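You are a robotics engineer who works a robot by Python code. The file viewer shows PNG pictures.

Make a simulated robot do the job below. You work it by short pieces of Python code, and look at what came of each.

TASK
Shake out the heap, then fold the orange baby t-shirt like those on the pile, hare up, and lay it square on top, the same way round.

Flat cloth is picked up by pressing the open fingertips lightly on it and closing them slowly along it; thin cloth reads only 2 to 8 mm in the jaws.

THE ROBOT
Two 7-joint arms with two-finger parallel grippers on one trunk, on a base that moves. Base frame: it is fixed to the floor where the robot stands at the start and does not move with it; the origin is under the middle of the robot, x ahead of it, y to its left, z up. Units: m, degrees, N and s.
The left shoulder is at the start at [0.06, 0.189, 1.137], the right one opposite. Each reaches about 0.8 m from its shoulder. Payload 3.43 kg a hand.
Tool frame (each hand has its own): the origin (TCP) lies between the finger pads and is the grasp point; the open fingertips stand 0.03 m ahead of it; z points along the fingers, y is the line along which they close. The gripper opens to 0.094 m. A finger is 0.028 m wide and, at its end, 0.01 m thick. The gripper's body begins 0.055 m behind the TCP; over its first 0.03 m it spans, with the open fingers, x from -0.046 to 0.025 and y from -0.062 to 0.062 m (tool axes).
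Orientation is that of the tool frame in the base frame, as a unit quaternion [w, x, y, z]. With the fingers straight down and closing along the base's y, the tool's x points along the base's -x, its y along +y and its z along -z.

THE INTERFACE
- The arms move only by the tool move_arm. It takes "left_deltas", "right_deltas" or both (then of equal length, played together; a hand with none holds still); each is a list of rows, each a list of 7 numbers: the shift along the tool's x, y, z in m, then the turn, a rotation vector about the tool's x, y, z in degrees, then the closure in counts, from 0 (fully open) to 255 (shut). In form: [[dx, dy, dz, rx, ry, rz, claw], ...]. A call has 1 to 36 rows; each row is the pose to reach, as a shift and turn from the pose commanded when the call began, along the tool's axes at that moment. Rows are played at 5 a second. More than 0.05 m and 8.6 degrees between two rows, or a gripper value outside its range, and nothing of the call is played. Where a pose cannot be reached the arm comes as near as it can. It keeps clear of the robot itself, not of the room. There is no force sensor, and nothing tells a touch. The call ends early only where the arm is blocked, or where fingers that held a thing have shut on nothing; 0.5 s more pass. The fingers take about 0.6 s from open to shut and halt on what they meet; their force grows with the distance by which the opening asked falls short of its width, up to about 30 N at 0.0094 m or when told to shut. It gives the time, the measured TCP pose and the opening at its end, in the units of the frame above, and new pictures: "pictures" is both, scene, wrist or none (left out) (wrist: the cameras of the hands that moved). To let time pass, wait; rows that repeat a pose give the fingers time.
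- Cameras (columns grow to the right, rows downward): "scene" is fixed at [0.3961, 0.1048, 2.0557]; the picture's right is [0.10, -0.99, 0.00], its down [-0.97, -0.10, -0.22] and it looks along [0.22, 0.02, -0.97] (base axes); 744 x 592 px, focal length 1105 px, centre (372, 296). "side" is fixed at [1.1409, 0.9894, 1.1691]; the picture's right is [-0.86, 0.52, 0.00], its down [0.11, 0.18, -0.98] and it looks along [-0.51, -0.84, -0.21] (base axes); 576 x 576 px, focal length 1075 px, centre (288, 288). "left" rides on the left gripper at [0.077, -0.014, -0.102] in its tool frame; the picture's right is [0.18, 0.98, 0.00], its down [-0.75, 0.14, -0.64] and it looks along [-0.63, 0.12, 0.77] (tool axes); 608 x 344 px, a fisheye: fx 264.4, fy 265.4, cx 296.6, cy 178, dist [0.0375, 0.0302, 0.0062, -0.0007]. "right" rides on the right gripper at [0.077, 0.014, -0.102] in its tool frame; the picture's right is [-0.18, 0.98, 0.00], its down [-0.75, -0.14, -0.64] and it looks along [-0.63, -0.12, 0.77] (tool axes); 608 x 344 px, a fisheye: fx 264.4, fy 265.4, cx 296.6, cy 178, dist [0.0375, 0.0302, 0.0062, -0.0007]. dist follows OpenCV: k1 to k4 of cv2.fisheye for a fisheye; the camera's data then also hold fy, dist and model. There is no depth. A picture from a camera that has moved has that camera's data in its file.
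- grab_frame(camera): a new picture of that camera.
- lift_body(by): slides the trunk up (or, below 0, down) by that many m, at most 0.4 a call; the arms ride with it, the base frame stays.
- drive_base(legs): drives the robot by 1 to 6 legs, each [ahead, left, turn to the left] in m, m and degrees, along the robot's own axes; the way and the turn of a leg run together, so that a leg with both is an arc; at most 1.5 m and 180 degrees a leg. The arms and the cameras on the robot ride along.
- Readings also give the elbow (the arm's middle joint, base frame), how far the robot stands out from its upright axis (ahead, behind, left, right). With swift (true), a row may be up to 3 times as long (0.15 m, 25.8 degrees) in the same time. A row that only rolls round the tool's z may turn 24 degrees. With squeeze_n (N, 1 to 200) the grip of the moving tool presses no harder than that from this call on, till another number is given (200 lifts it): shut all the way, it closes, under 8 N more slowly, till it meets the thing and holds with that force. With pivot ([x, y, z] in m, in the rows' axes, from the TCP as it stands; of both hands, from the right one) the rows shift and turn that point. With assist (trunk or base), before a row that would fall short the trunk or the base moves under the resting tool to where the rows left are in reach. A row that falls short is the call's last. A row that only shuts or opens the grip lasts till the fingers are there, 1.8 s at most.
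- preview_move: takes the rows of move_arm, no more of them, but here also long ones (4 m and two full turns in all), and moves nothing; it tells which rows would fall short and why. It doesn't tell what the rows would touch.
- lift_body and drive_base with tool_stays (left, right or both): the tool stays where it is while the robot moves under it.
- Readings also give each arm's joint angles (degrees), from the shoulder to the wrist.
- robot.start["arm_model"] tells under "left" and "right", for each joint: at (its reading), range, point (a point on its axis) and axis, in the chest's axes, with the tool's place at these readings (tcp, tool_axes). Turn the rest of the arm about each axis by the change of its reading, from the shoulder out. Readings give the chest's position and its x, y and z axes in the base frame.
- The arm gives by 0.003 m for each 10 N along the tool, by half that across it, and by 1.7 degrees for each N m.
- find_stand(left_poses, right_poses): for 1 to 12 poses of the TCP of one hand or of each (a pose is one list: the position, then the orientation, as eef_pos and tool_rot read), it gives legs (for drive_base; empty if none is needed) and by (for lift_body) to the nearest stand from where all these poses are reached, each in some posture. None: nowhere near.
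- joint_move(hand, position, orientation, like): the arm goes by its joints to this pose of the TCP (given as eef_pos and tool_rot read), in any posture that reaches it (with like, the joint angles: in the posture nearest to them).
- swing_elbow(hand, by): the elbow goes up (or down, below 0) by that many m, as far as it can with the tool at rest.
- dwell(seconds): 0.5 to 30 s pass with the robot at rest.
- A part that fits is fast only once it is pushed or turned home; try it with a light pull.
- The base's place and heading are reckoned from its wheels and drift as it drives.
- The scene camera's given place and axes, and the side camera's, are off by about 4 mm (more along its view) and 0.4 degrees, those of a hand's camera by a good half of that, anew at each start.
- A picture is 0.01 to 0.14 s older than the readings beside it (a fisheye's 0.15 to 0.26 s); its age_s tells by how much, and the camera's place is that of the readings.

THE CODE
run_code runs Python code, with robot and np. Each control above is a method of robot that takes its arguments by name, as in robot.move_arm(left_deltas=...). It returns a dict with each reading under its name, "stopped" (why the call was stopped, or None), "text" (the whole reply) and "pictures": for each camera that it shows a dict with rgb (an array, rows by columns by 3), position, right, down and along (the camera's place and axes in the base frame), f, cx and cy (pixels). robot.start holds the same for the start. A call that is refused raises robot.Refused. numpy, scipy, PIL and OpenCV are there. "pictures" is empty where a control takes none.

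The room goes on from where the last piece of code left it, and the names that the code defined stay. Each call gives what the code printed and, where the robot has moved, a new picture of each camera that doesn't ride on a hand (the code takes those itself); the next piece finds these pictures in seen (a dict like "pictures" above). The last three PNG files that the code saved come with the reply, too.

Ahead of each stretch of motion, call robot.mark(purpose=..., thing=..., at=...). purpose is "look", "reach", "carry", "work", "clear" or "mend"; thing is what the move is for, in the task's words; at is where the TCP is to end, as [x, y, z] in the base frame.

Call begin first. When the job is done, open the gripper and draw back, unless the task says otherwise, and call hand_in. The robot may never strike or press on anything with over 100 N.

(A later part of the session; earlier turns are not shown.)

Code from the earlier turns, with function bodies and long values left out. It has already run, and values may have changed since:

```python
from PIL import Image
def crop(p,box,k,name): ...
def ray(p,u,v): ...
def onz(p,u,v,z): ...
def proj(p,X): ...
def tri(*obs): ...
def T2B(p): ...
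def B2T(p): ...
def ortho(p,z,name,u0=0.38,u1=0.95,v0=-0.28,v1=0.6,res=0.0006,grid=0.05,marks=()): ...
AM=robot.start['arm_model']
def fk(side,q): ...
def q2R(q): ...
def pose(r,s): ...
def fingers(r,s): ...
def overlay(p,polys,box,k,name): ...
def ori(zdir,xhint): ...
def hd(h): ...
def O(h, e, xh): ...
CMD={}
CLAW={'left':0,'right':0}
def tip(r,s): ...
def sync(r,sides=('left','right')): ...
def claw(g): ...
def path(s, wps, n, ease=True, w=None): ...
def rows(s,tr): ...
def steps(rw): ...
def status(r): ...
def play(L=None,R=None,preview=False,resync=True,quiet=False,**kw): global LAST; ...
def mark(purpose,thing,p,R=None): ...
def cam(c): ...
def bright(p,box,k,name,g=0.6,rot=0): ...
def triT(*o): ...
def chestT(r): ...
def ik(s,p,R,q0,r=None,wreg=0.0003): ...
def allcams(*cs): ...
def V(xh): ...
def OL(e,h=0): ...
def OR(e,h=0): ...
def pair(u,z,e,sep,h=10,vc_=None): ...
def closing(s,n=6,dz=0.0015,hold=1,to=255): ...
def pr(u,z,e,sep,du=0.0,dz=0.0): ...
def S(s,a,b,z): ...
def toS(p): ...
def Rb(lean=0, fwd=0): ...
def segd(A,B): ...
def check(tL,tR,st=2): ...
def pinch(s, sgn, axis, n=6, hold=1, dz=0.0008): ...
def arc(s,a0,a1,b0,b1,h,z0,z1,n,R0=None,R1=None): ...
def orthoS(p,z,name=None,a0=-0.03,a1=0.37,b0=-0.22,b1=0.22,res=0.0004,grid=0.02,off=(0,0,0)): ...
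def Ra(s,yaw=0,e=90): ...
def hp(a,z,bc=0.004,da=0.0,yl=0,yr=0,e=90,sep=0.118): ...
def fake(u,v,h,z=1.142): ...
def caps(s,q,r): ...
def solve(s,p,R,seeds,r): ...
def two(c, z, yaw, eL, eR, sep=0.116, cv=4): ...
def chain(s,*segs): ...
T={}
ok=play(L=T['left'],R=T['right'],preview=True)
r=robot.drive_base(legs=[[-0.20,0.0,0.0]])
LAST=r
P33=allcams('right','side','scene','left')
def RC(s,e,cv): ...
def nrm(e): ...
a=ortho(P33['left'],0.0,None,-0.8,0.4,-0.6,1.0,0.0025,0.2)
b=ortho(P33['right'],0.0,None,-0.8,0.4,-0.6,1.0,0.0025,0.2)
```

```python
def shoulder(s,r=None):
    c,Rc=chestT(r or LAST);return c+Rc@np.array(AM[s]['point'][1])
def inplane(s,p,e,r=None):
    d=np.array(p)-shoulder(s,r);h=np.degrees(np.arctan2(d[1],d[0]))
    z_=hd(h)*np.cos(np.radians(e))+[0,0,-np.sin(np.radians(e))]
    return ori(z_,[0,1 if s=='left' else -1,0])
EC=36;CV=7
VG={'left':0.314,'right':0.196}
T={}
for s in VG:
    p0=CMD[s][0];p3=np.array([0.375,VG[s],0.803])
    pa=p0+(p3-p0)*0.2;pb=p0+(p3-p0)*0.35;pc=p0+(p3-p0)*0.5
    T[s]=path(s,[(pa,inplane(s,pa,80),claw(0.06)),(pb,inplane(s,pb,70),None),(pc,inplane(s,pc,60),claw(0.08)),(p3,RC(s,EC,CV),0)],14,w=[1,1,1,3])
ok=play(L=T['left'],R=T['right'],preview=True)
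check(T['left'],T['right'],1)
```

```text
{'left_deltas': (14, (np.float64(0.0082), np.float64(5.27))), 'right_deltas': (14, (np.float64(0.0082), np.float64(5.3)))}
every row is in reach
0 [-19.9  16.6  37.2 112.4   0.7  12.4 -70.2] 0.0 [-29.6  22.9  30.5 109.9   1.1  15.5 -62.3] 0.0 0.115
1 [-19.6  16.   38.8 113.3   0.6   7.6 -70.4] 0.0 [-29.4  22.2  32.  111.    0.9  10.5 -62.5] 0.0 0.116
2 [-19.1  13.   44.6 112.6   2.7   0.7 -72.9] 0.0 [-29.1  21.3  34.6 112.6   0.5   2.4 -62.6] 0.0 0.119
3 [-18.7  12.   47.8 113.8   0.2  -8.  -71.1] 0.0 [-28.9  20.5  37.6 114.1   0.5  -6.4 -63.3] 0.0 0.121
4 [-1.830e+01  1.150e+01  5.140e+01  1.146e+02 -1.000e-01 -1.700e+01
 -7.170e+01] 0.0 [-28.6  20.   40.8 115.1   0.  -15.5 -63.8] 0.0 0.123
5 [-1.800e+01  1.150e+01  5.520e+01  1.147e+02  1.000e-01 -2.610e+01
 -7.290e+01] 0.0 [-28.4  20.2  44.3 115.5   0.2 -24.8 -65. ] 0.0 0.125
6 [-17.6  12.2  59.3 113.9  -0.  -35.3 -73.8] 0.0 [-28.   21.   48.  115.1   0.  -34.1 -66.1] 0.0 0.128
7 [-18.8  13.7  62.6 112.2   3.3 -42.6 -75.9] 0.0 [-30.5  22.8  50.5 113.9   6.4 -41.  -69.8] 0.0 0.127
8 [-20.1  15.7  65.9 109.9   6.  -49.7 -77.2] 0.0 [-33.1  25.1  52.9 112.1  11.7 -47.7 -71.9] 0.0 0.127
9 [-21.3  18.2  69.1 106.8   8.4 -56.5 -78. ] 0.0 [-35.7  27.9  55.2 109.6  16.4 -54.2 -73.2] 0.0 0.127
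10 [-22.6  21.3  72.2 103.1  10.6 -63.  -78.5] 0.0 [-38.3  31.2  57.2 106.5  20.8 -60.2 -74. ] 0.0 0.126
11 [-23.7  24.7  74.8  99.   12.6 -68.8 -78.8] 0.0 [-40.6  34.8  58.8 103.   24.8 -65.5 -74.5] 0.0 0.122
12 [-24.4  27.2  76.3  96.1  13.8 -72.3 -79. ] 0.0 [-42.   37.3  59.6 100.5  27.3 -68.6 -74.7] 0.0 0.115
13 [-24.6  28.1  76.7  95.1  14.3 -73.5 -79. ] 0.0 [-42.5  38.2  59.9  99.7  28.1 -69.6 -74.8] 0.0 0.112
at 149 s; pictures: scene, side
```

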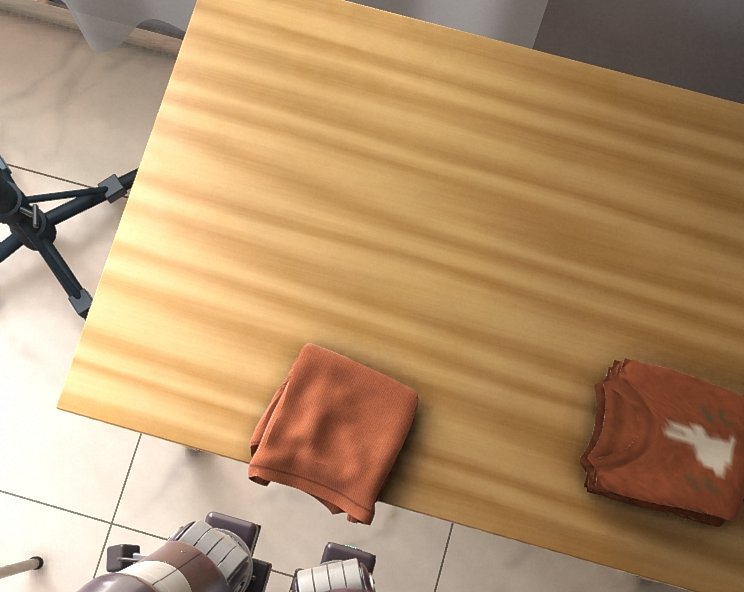

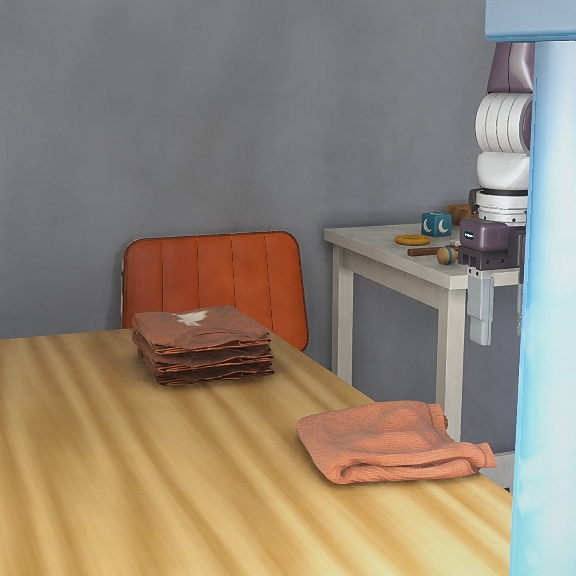

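```python
nE=nrm(EC)
def ctr(u,v,z,g=0.094): return np.array([u,v,z])-nE*g/2   # hand's tip centre for an upper fingertip at (u,v,z)
UP={'left':0.472,'right':0.456}
full={}
for s in VG:
    R_=RC(s,EC,CV)
    full[s]=T[s]+[(ctr(UP[s],VG[s],0.836),R_,0),(ctr(UP[s],VG[s],0.796),R_,0),(ctr(0.45,VG[s],0.796),R_,0),(ctr(0.431,VG[s],0.796),R_,0),(ctr(0.431,VG[s],0.796,0.05),R_,120),(ctr(0.431,VG[s],0.796,0.008),R_,255)]
ok=play(L=full['left'],R=full['right'],preview=True)
if 'every row' in ok:
    mark('reach','collar end of the folded shirt',T['left'][-1][0],T['left'][-1][1])
    r=play(L=T['left'],R=T['right'])
    P34=allcams('right','side','scene','left')
    bright(P34['left'],(100,0,520,260),2.6,'a.png',g=0.8)
    bright(P34['right'],(100,0,520,260),2.6,'b.png',g=0.8)
    overlay(P34['scene'],fingers(r,'left')+fingers(r,'right'),(210,400,430,592),5,'c.png')
```

```text
{'left_deltas': (20, (np.float64(0.0696), np.float64(5.27))), 'right_deltas': (20, (np.float64(0.0536), np.float64(5.3)))}
every row is in reach
left err mm [ 0.2 -0.4 -0.5] deg 0.25
right err mm [ 0.5 -0.2 -0.6] deg 0.34
left tip [0.3752 0.3136 0.8025] z [ 0.802 -0.121 -0.585] x [ 0.1    0.993 -0.068] gap 0.0925 q [-25.1, 32.3, 71.1, 99.2, 14.5, -76.0, -78.4]
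right tip [0.3755 0.1958 0.8024] z [ 0.803  0.128 -0.582] x [ 0.103 -0.992 -0.075] gap 0.0918 q [-42.3, 37.7, 60.7, 99.6, 27.6, -70.1, -74.6]
t 151.8 stopped None chest [-0.019  0.224  1.139]
at 152 s; pictures: scene, side, a.png, b.png, c.png
```

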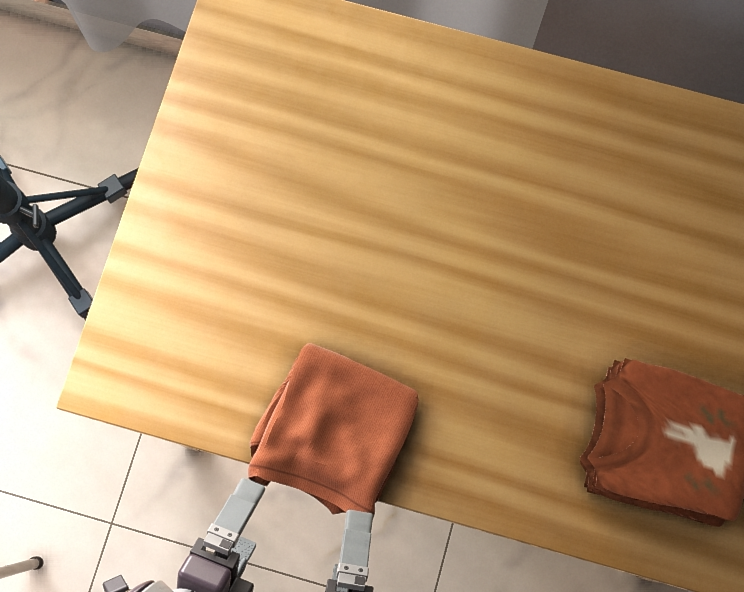

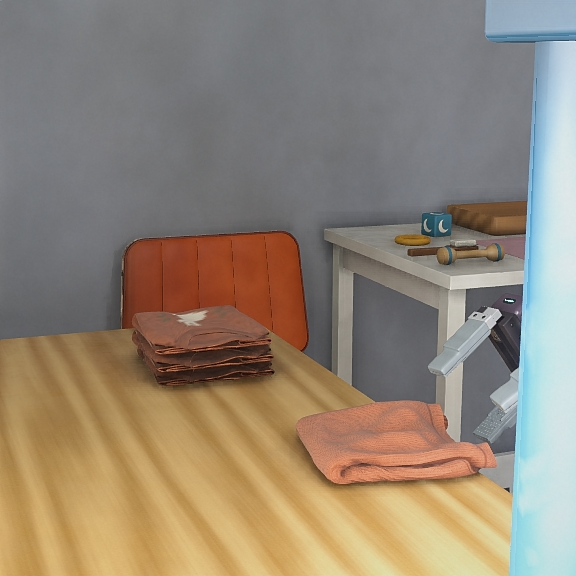

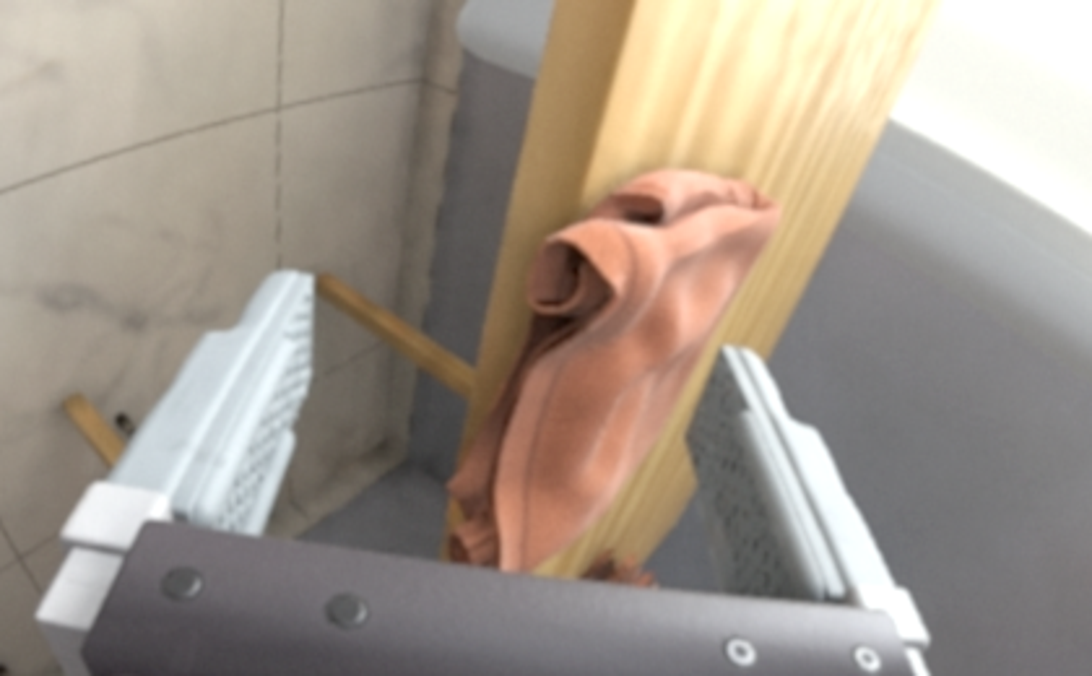

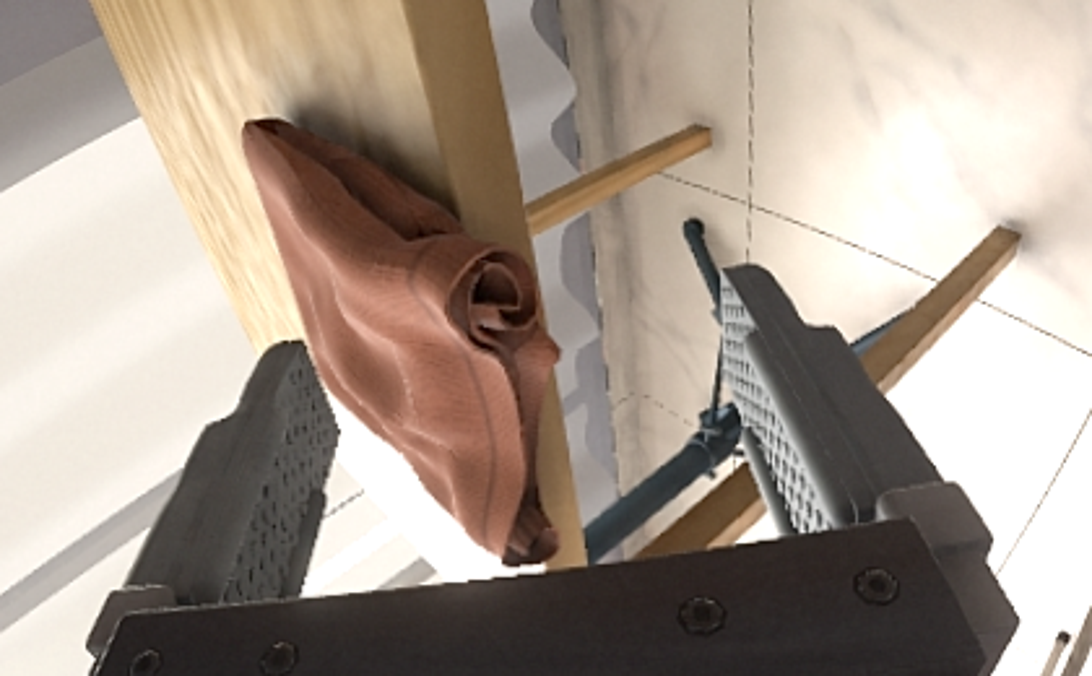

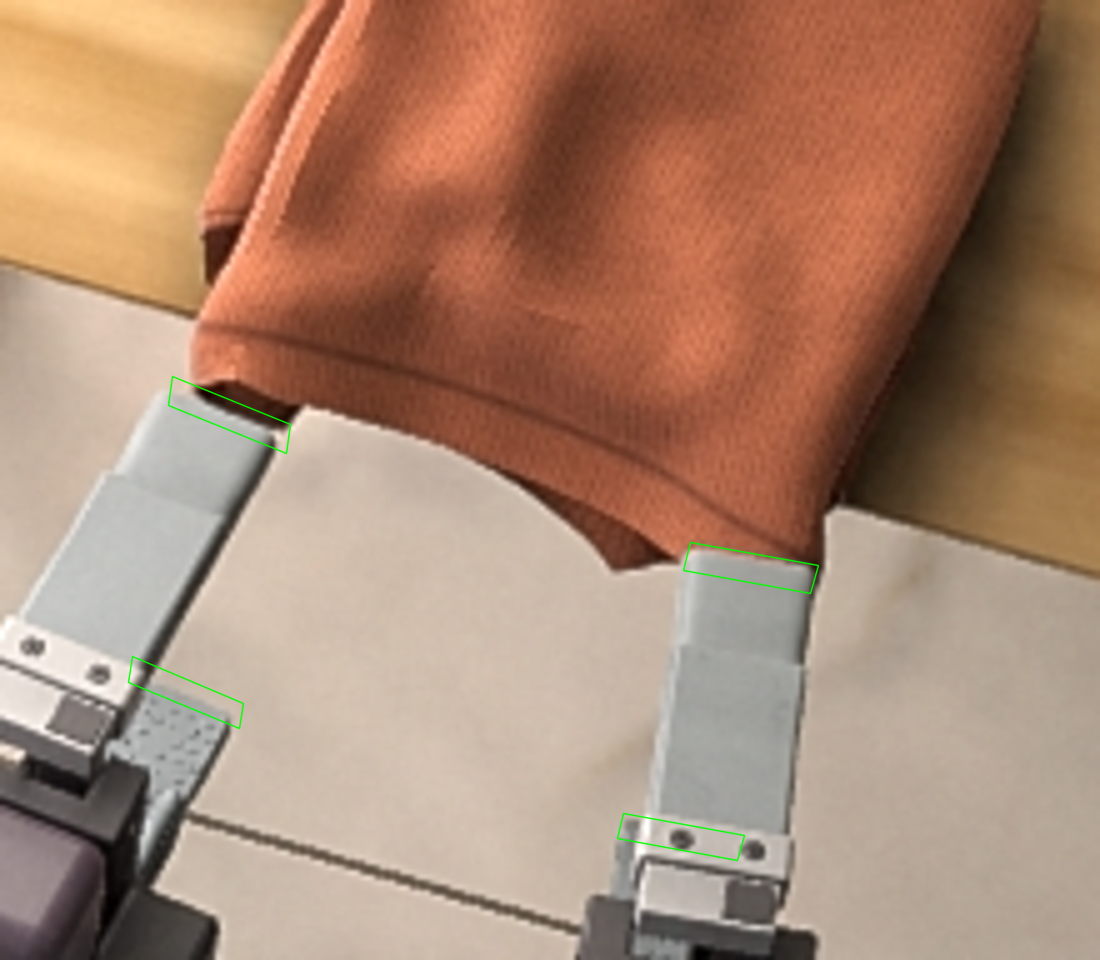

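```python
VG={'left':0.314,'right':0.199};UP={'left':0.472,'right':0.455};UE={'left':0.432,'right':0.430}
T={}
for s in VG:
    R_=RC(s,EC,CV)
    T[s]=chain(s,lambda:path(s,[(ctr(UP[s]-0.012,VG[s],0.836),R_,0),(ctr(UP[s],VG[s],0.818),R_,0),(ctr(UP[s],VG[s],0.7955),R_,0)],10,w=[2,1,1.4]),
        lambda:path(s,[(ctr(UE[s],VG[s],0.7955),R_,0)],7))
ok=play(L=T['left'],R=T['right'],preview=True)
if 'every row' in ok:
    mark('reach','collar end of the folded shirt',T['left'][-1][0],T['left'][-1][1])
    r=play(L=T['left'],R=T['right'],resync=False)
    P35=allcams('right','side','scene','left')
    bright(P35['left'],(100,0,520,260),2.6,'a.png',g=0.8)
    bright(P35['right'],(100,0,520,260),2.6,'b.png',g=0.8)
    ortho(P35['scene'],0.795,'c.png',0.33,0.60,0.12,0.40,0.00028,0.02)
```

```text
{'left_deltas': (17, (np.float64(0.0177), np.float64(0.07))), 'right_deltas': (17, (np.float64(0.0144), np.float64(0.1)))}
every row is in reach
left err mm [0.1 0.3 0.1] deg 0.41
right err mm [ 0.2 -0.4  0.1] deg 0.35
left tip [0.4045 0.3143 0.7575] z [ 0.803 -0.128 -0.582] x [ 0.101  0.992 -0.078] gap 0.0925 q [-20.7, 43.8, 68.7, 87.2, 10.7, -73.7, -80.2]
right tip [0.4026 0.1986 0.7576] z [ 0.804  0.116 -0.582] x [ 0.096 -0.993 -0.067] gap 0.0918 q [-38.9, 48.7, 58.3, 88.4, 25.8, -68.1, -77.2]
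t 155.5 stopped None chest [-0.019  0.225  1.139]
at 156 s; pictures: scene, side, a.png, b.png, c.png
```

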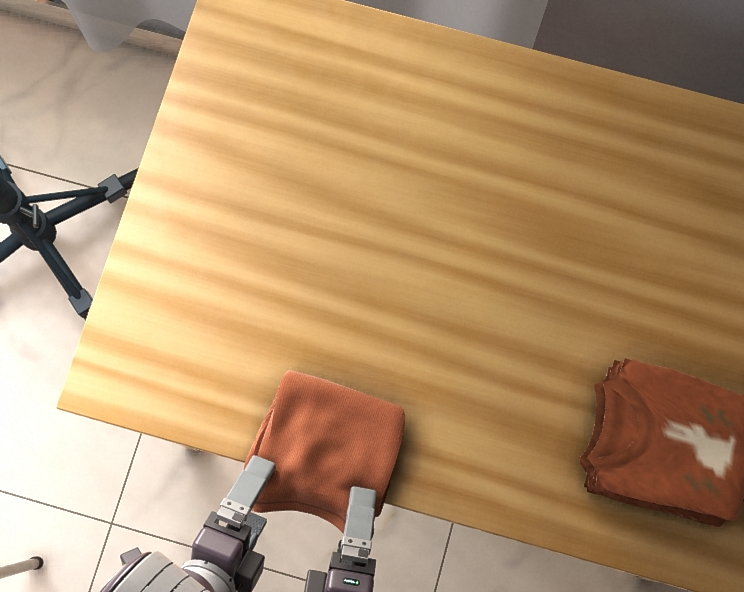

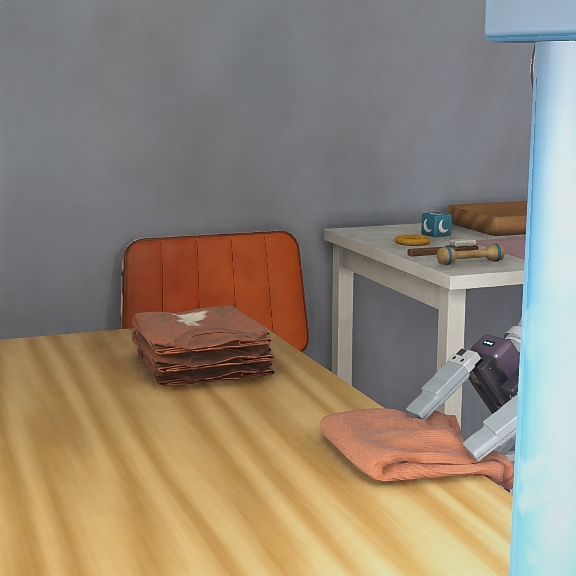

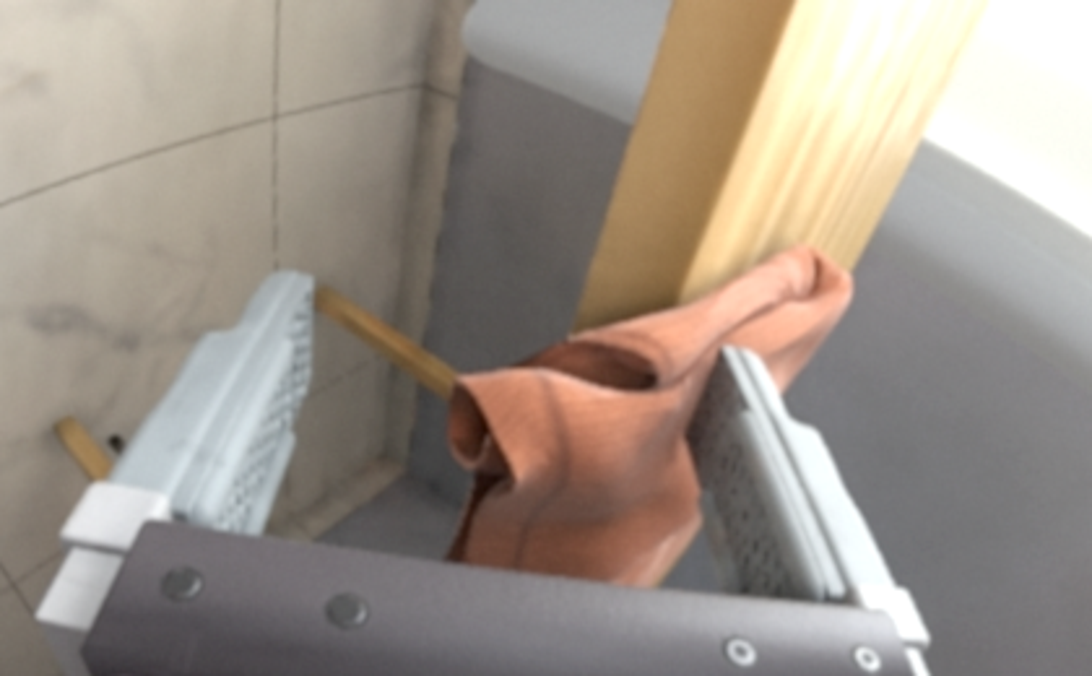

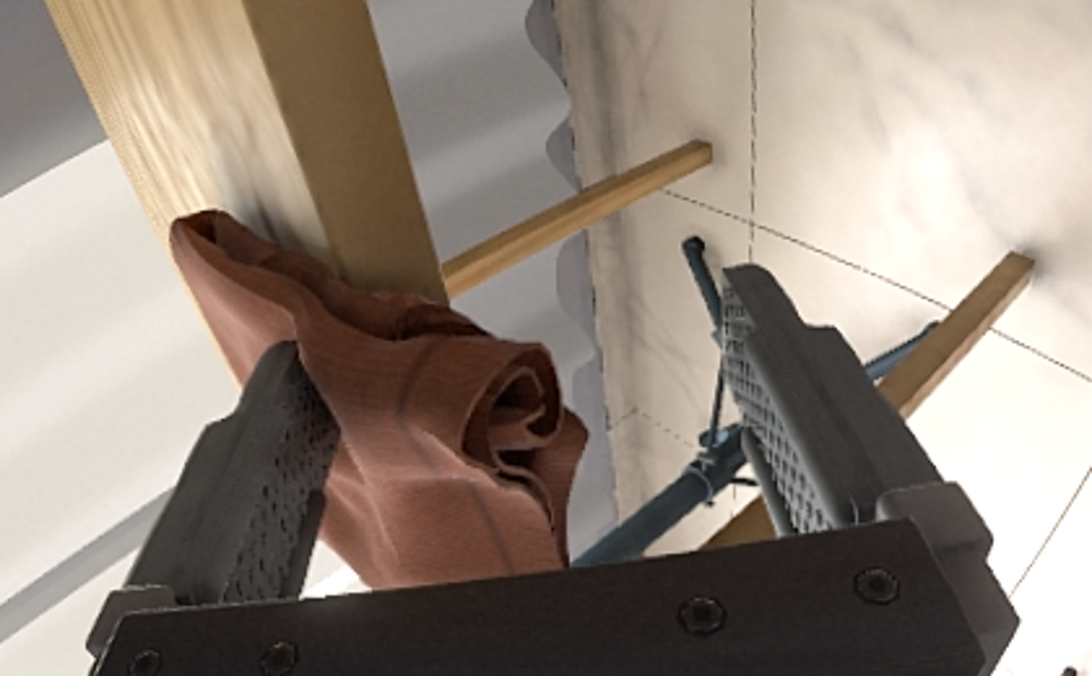

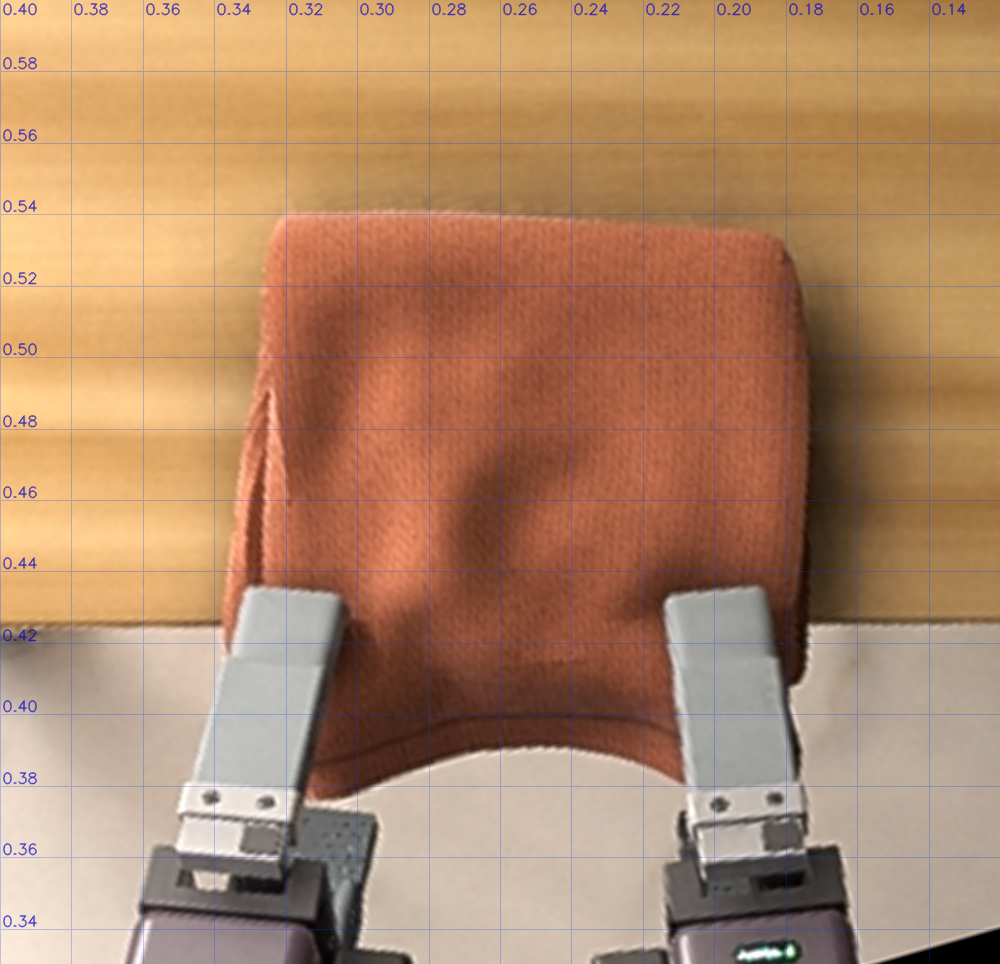

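```python
keys=[((0.386,0.738),0.094),((0.418,0.746),0.094),((0.416,0.768),0.07),((0.421,0.786),0.045),((0.424,0.790),0.008)]
T={}
for s in VG:
    R_=RC(s,EC,CV);du=0.001 if s=='left' else -0.001
    wp=[(np.array([L_[0]+du,VG[s],L_[1]])+nE*g/2,R_,claw(g)) for L_,g in keys]
    t=path(s,wp,18,w=[1.2,1.5,1.6,1.6,2.4])
    T[s]=t+[(t[-1][0],R_,255)]
ok=play(L=T['left'],R=T['right'],preview=True)
if 'every row' in ok:
    mark('work','grip the collar end of the folded shirt',T['left'][-1][0],T['left'][-1][1])
    r=play(L=T['left'],R=T['right'],resync=False)
    P36=allcams('right','side','scene','left')
    bright(P36['left'],(160,20,460,240),3.6,'a.png',g=0.8)
    bright(P36['right'],(160,20,460,240),3.6,'b.png',g=0.8)
    ortho(P36['scene'],0.795,'c.png',0.33,0.60,0.12,0.40,0.00028,0.02)
```

```text
{'left_deltas': (19, (np.float64(0.0152), np.float64(0.0))), 'right_deltas': (19, (np.float64(0.0152), np.float64(0.0)))}
every row is in reach
left err mm [ 0.1 -0.1  0.3] deg 0.26
right err mm [ 0.  -0.2 -0. ] deg 0.44
left tip [0.4274 0.3139 0.7935] z [ 0.803 -0.126 -0.582] x [ 0.102  0.992 -0.074] gap 0.01 q [-18.5, 36.0, 65.9, 92.8, 9.1, -68.9, -81.9]
right tip [0.4254 0.1988 0.7932] z [ 0.804  0.116 -0.583] x [ 0.097 -0.993 -0.064] gap 0.0092 q [-35.4, 41.5, 56.0, 93.3, 23.5, -64.2, -80.2]
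t 160.5 stopped None chest [-0.019  0.225  1.139]
at 161 s; pictures: scene, side, a.png, b.png, c.png
```

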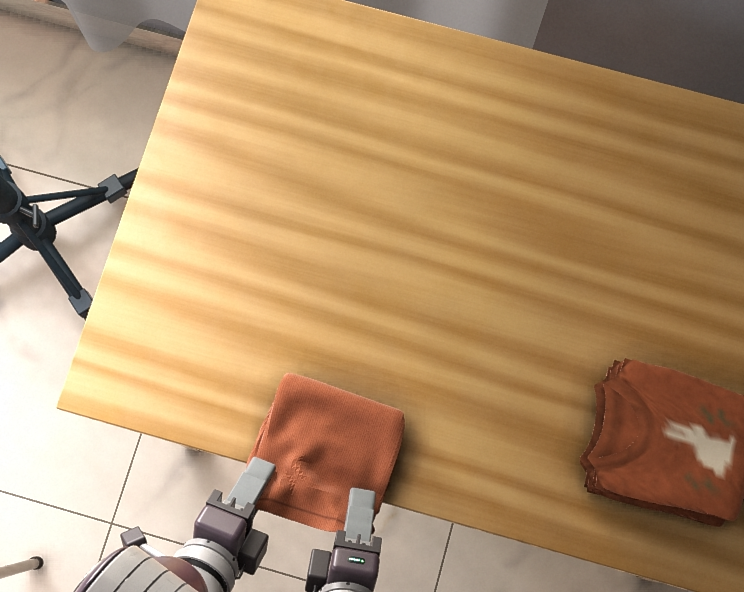

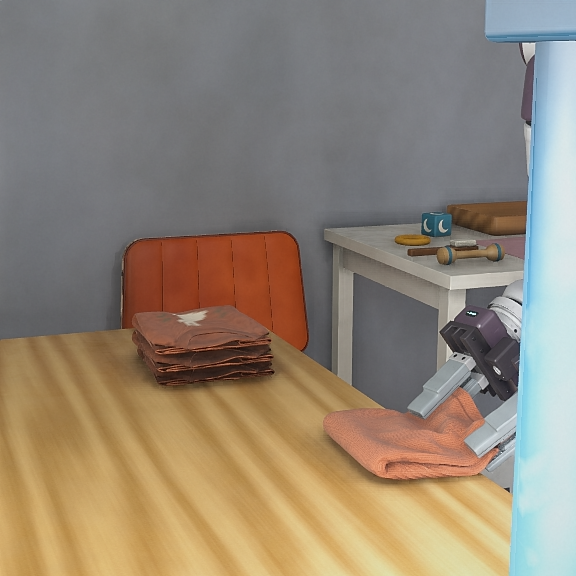

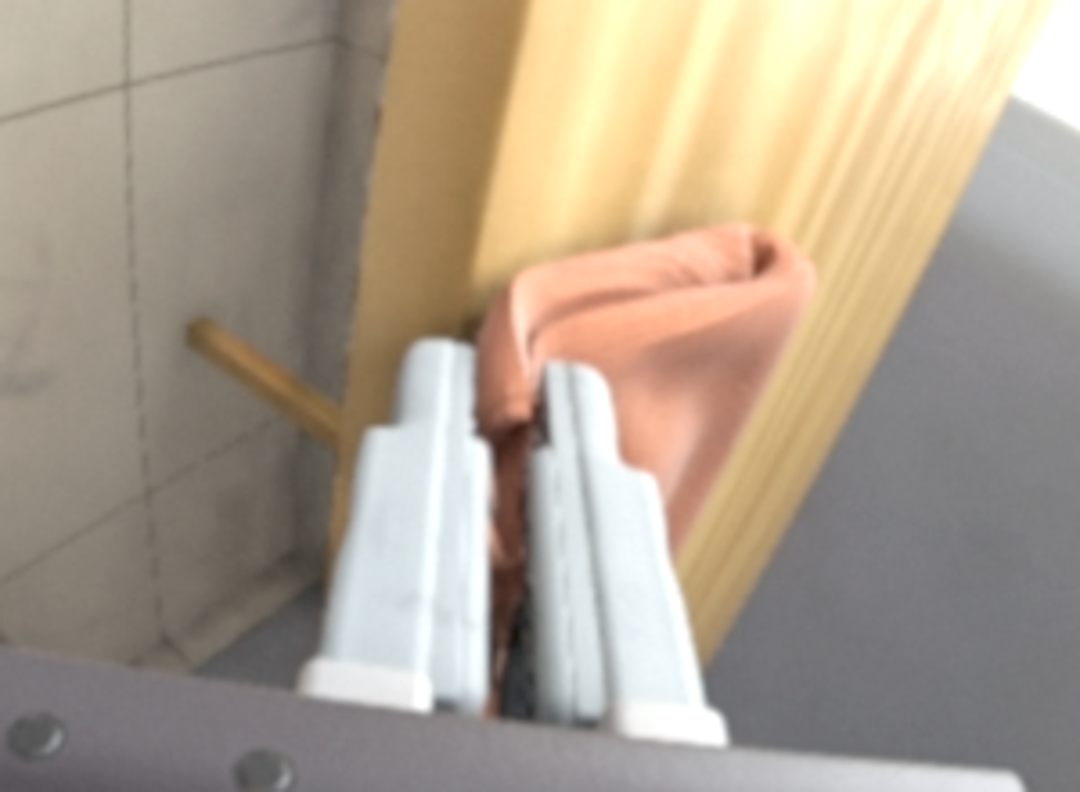

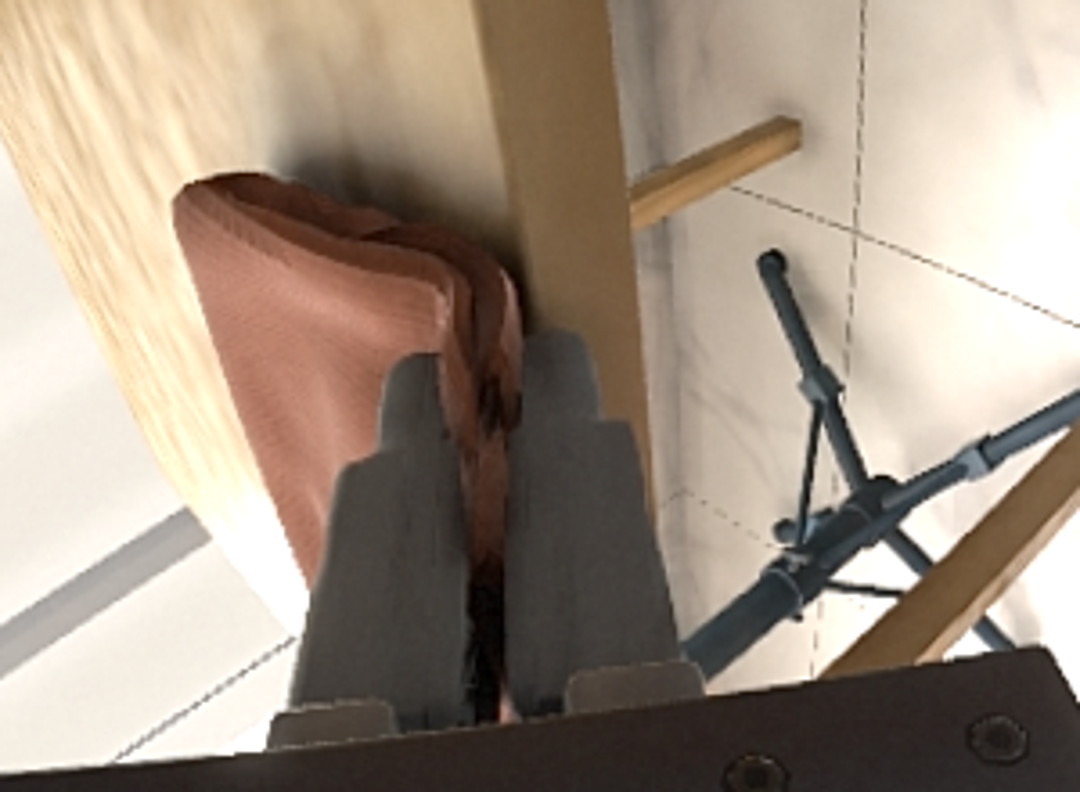

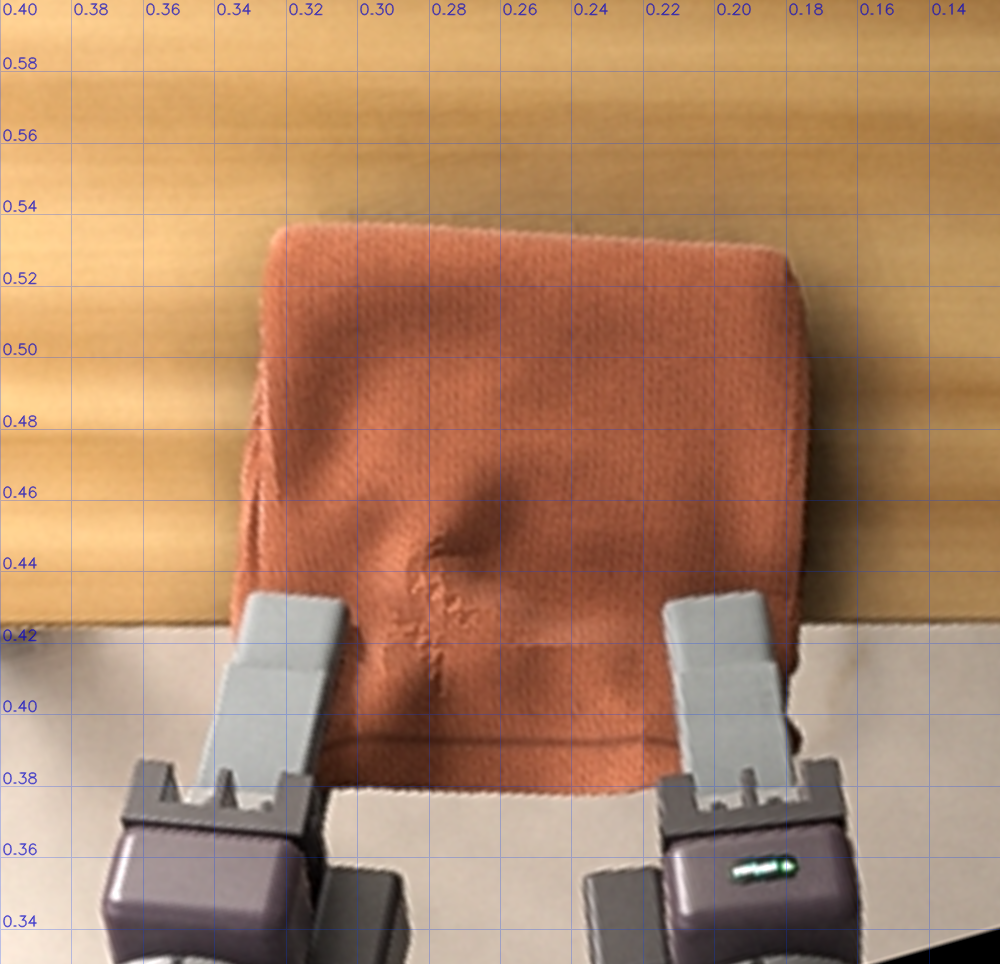

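```python
T={}
for s in VG:
    v=VG[s];P_=lambda u,z:np.array([u,v,z])
    T[s]=path(s,[(P_(0.435,0.825),RC(s,44,7),None),(P_(0.450,0.858),inplane(s,P_(0.450,0.858),56),None),(P_(0.460,0.878),inplane(s,P_(0.460,0.878),68),None),(P_(0.464,0.890),inplane(s,P_(0.464,0.89),79),None),(P_(0.465,0.897),RC(s,87,4),None)],16,w=[1.3,1.4,1.2,1,1])
ok=play(L=T['left'],R=T['right'],preview=True)
check(T['left'],T['right'],1)
```

```text
{'left_deltas': (16, (np.float64(0.0138), np.float64(4.82))), 'right_deltas': (16, (np.float64(0.0139), np.float64(4.83)))}
every row is in reach
0 [-18.4  35.5  65.4  93.3   9.3 -67.7 -82. ] 0.0 [-35.   41.   55.7  93.6  22.8 -63.2 -79.9] 0.0 0.122
1 [-17.9  33.3  64.2  95.3   8.7 -64.8 -82.1] 0.0 [-34.2  38.9  54.7  95.3  22.1 -60.4 -80.3] 0.0 0.123
2 [-17.2  30.1  62.1  98.2   7.8 -59.9 -82.2] 0.0 [-33.1  35.9  53.   97.6  21.1 -55.7 -81. ] 0.0 0.122
3 [-16.4  27.1  59.5 100.8   6.9 -54.4 -82.2] 0.0 [-31.8  33.   50.9  99.7  20.2 -50.4 -81.7] 0.0 0.122
4 [-15.3  24.3  56.3 102.8   5.5 -46.8 -81.9] 0.0 [-29.2  30.   48.5 101.4  16.3 -43.2 -81.2] 0.0 0.123
5 [-14.1  22.1  52.7 104.    3.6 -38.3 -81.2] 0.0 [-26.4  27.6  45.7 102.2  11.  -34.9 -79.1] 0.0 0.124
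6 [-13.   20.7  49.1 104.2   1.3 -29.6 -79.7] 0.0 [-23.7  26.1  42.8 102.2   4.1 -26.6 -74.8] 0.0 0.125
7 [-12.5  20.1  45.6 103.5   0.  -20.8 -78.5] 0.0 [-2.260e+01  2.560e+01  3.960e+01  1.013e+02  1.000e-01 -1.800e+01
 -7.150e+01] 0.0 0.124
8 [-12.4  20.4  42.2 102.    0.  -11.7 -78.2] 0.0 [-22.4  26.   36.3  99.5   0.3  -8.9 -71.1] 0.0 0.123
9 [-12.3  21.3  38.9  99.9  -0.1  -2.9 -77.7] 0.0 [-22.2  25.3  36.2  95.1  -2.3   0.5 -68. ] 0.0 0.122
10 [-12.2  22.9  35.7  97.3   0.    6.1 -77.6] 0.0 [-22.1  27.1  33.1  92.3  -0.2   9.6 -69.6] 0.0 0.121
11 [-12.2  25.   32.7  94.2   0.   14.9 -77.3] 0.0 [-22.1  29.4  30.   88.9  -0.1  18.4 -69.4] 0.0 0.118
12 [-11.7  27.1  30.4  91.3   2.3  21.9 -79.6] 0.0 [-21.7  31.6  27.7  86.    1.5  25.3 -70.9] 0.0 0.118
13 [-10.9  28.8  28.7  89.    4.9  27.3 -82.5] 0.0 [-21.1  33.3  26.   83.7   3.6  30.5 -73. ] 0.0 0.119
14 [-10.4  30.   27.7  87.5   6.1  30.6 -83.8] 0.0 [-20.7  34.5  25.   82.2   4.5  33.6 -74. ] 0.0 0.12
15 [-10.3  30.4  27.3  86.9   6.4  31.7 -84.2] 0.0 [-20.6  34.9  24.6  81.7   4.8  34.7 -74.3] 0.0 0.119
at 161 s; pictures: scene, side
```

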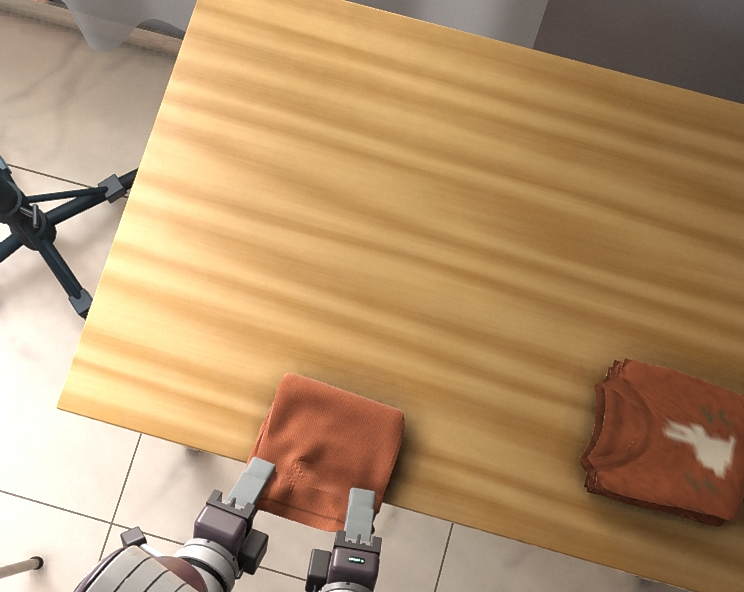

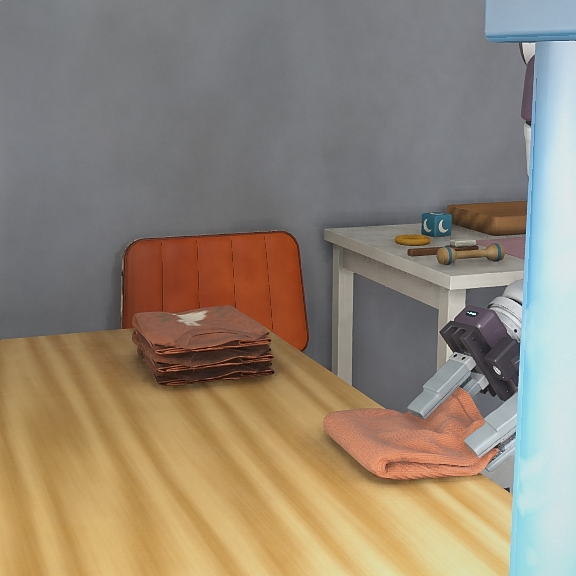

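```python
for s in VG:
    v=VG[s];P_=lambda u,z:np.array([u,v,z])
    T[s]=path(s,[(P_(0.434,0.827),RC(s,44,7),None),(P_(0.447,0.861),inplane(s,P_(0.447,0.861),56),None),(P_(0.455,0.883),inplane(s,P_(0.455,0.883),68),None),(P_(0.457,0.897),inplane(s,P_(0.457,0.897),79),None),(P_(0.457,0.905),RC(s,87,4),None)],15,w=[1.3,1.4,1.2,1,1])
mark('carry','folded orange baby t-shirt',T['left'][-1][0]+[0,0,0.1],T['left'][-1][1])
r=play(L=T['left'],R=T['right'])
if min(r['left_finger_gap'],r['right_finger_gap'])>0.005 and not r['stopped']:
    r=robot.lift_body(by=0.10);LAST=r;sync(r);status(r)
P37=allcams('right','side','scene','left')
bright(P37['left'],(160,20,460,240),3.6,'a.png',g=0.8)
bright(P37['right'],(160,20,460,240),3.6,'b.png',g=0.8)
crop(P37['side'],(330,170,530,400),4.5,'c.png')
```

```text
left err mm [ 0.6  0.5 -0.4] deg 0.31
right err mm [1.1 0.5 0.1] deg 0.53
left tip [0.4576 0.3145 0.9046] z [ 0.056 -0.073 -0.996] x [ 0.006  0.997 -0.073] gap 0.0092 q [-10.4, 30.8, 22.3, 93.3, 7.0, 29.7, -84.8]
right tip [0.4581 0.1995 0.9051] z [ 0.056  0.063 -0.996] x [-0.002 -0.998 -0.063] gap 0.0089 q [-21.2, 33.1, 24.3, 84.5, 4.0, 33.9, -72.8]
t 164.1 stopped None chest [-0.018  0.224  1.142]
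left tip [0.4584 0.3151 1.004 ] z [ 0.051 -0.076 -0.996] x [ 0.003  0.997 -0.076] gap 0.0092 q [-10.3, 31.0, 22.3, 93.1, 7.4, 30.0, -85.2]
right tip [0.4588 0.1996 1.0045] z [ 0.056  0.063 -0.996] x [-0.002 -0.998 -0.063] gap 0.0089 q [-21.2, 33.3, 23.8, 84.8, 4.0, 33.7, -72.8]
t 166.0 stopped None chest [-0.017  0.225  1.242]
at 166 s; pictures: scene, side, a.png, b.png, c.png
```

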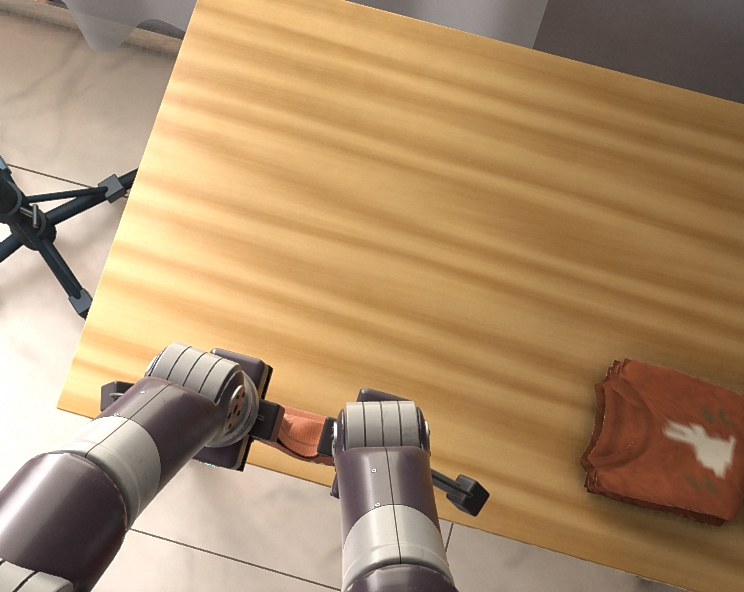

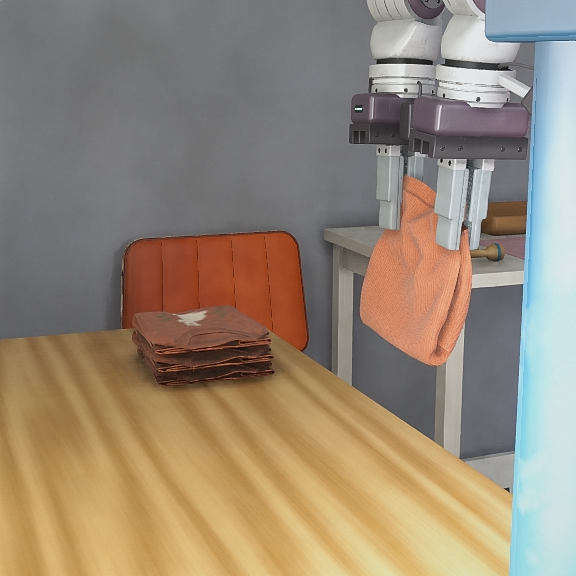

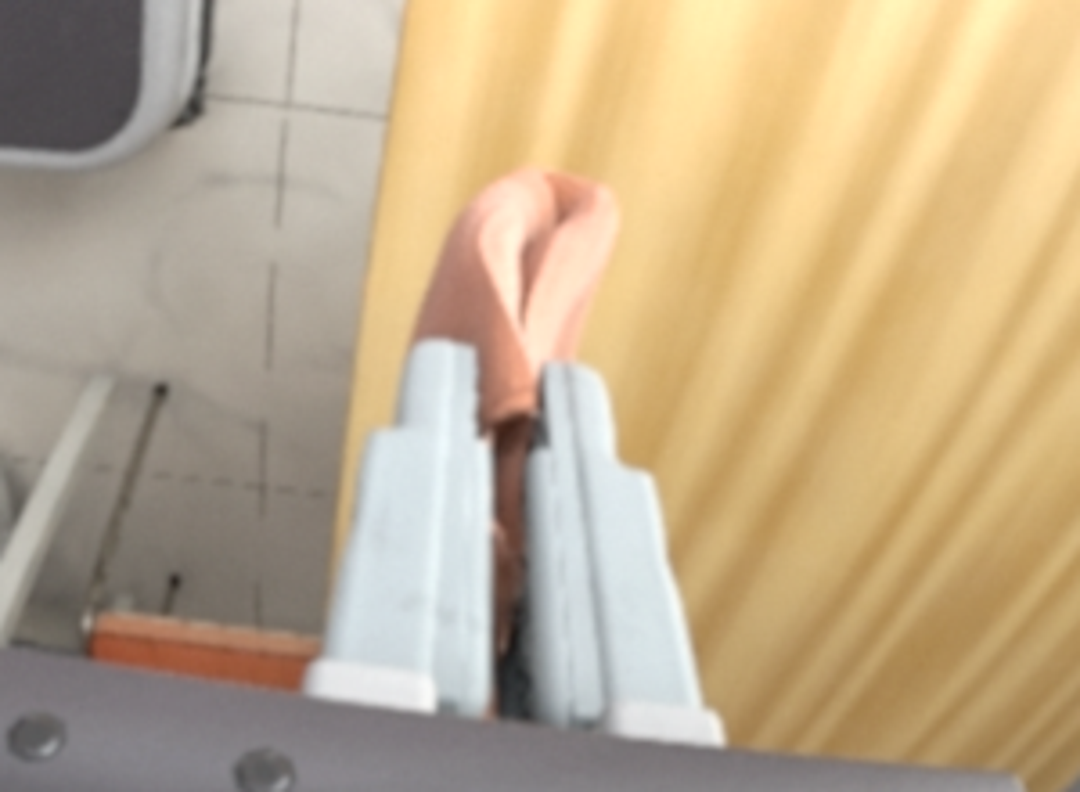

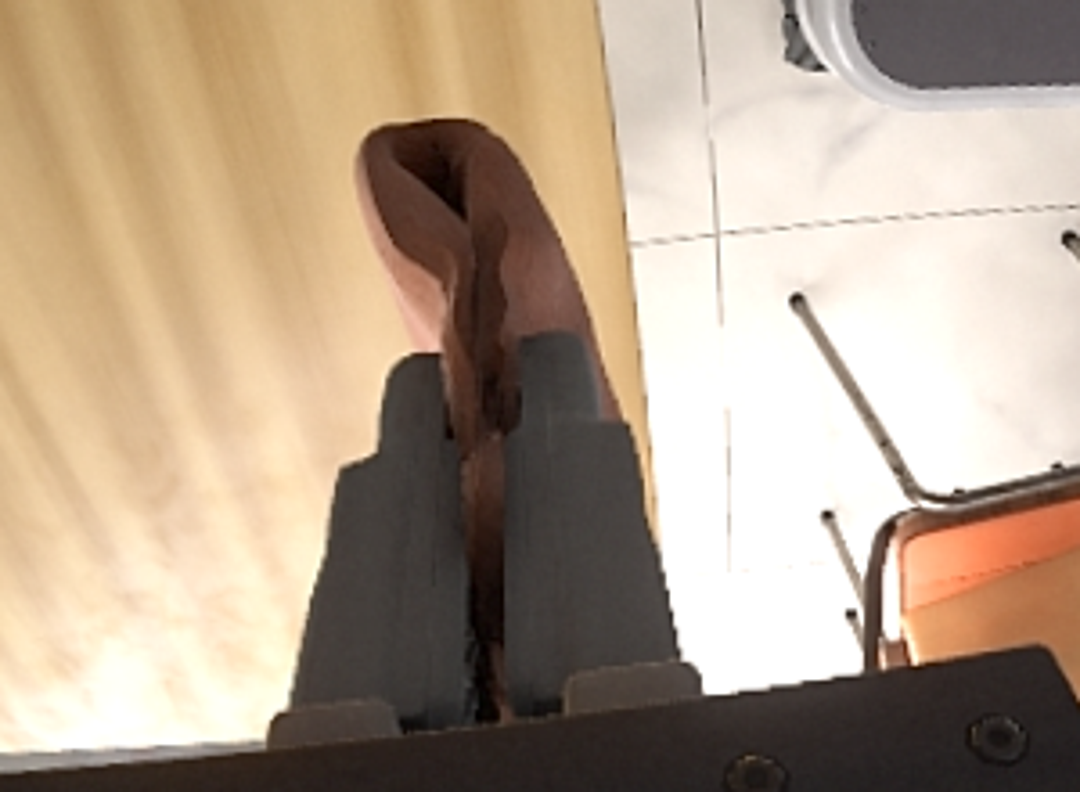

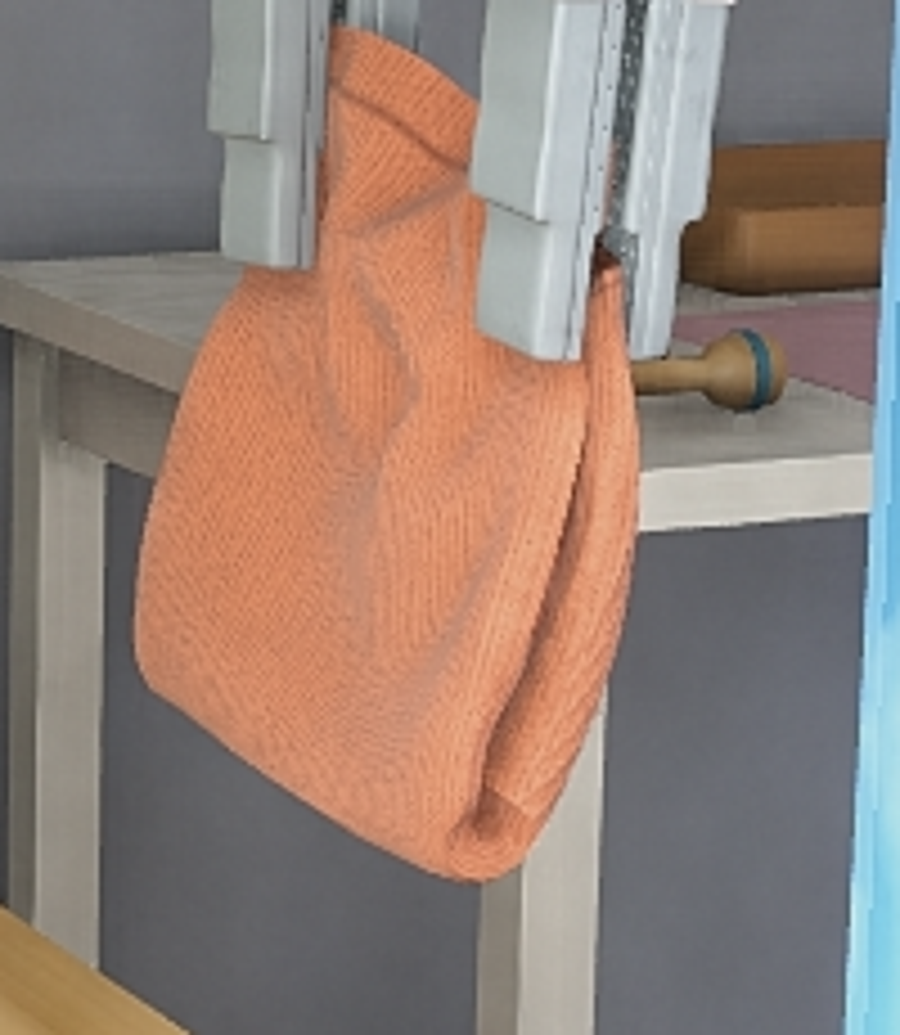

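```python
status(LAST)
print({k:(v if k!='pictures' and k!='text' else '...') for k,v in LAST.items()})
```

```text
left tip [0.4584 0.3151 1.004 ] z [ 0.051 -0.076 -0.996] x [ 0.003  0.997 -0.076] gap 0.0092 q [-10.3, 31.0, 22.3, 93.1, 7.4, 30.0, -85.2]
right tip [0.4588 0.1996 1.0045] z [ 0.056  0.063 -0.996] x [-0.002 -0.998 -0.063] gap 0.0089 q [-21.2, 33.3, 23.8, 84.8, 4.0, 33.7, -72.8]
t 166.0 stopped None chest [-0.017  0.225  1.242]
{'stopped': None, 'text': '...', 't': 166.0, 'left_eef_pos': [0.5055, 0.2323, 1.0339], 'left_tool_rot': [0.044, 0.766, 0.641, -0.013], 'left_finger_gap': 0.0092, 'left_joint angles': [-10.3, 31.0, 22.3, 93.1, 7.4, 30.0, -85.2], 'left_elbow': [0.3281, 0.315, 1.445], 'right_eef_pos': [0.4847, 0.1145, 1.0344], 'right_tool_rot': [0.042, -0.64, 0.767, -0.001], 'right_finger_gap': 0.0089, 'right_joint angles': [-21.2, 33.3, 23.8, 84.8, 4.0, 33.7, -72.8], 'right_elbow': [0.2781, 0.07, 1.4322], 'trunk travel left (down, up)': [-0.815, 0.175], 'robot x, y, heading': [0.0188, 0.2219, -11.1], 'stands out': [0.52, 0.26, 0.27, 0.27], 'chest position': [0.0222, 0.2241, 1.2417], 'chest axes': [[0.9815, -0.1915, -0.0023], [0.1915, 0.9815, -0.0003], [0.0023, -0.0002, 1.0]], 'pictures': '...'}
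at 166 s; pictures: none, as the robot has not moved
```

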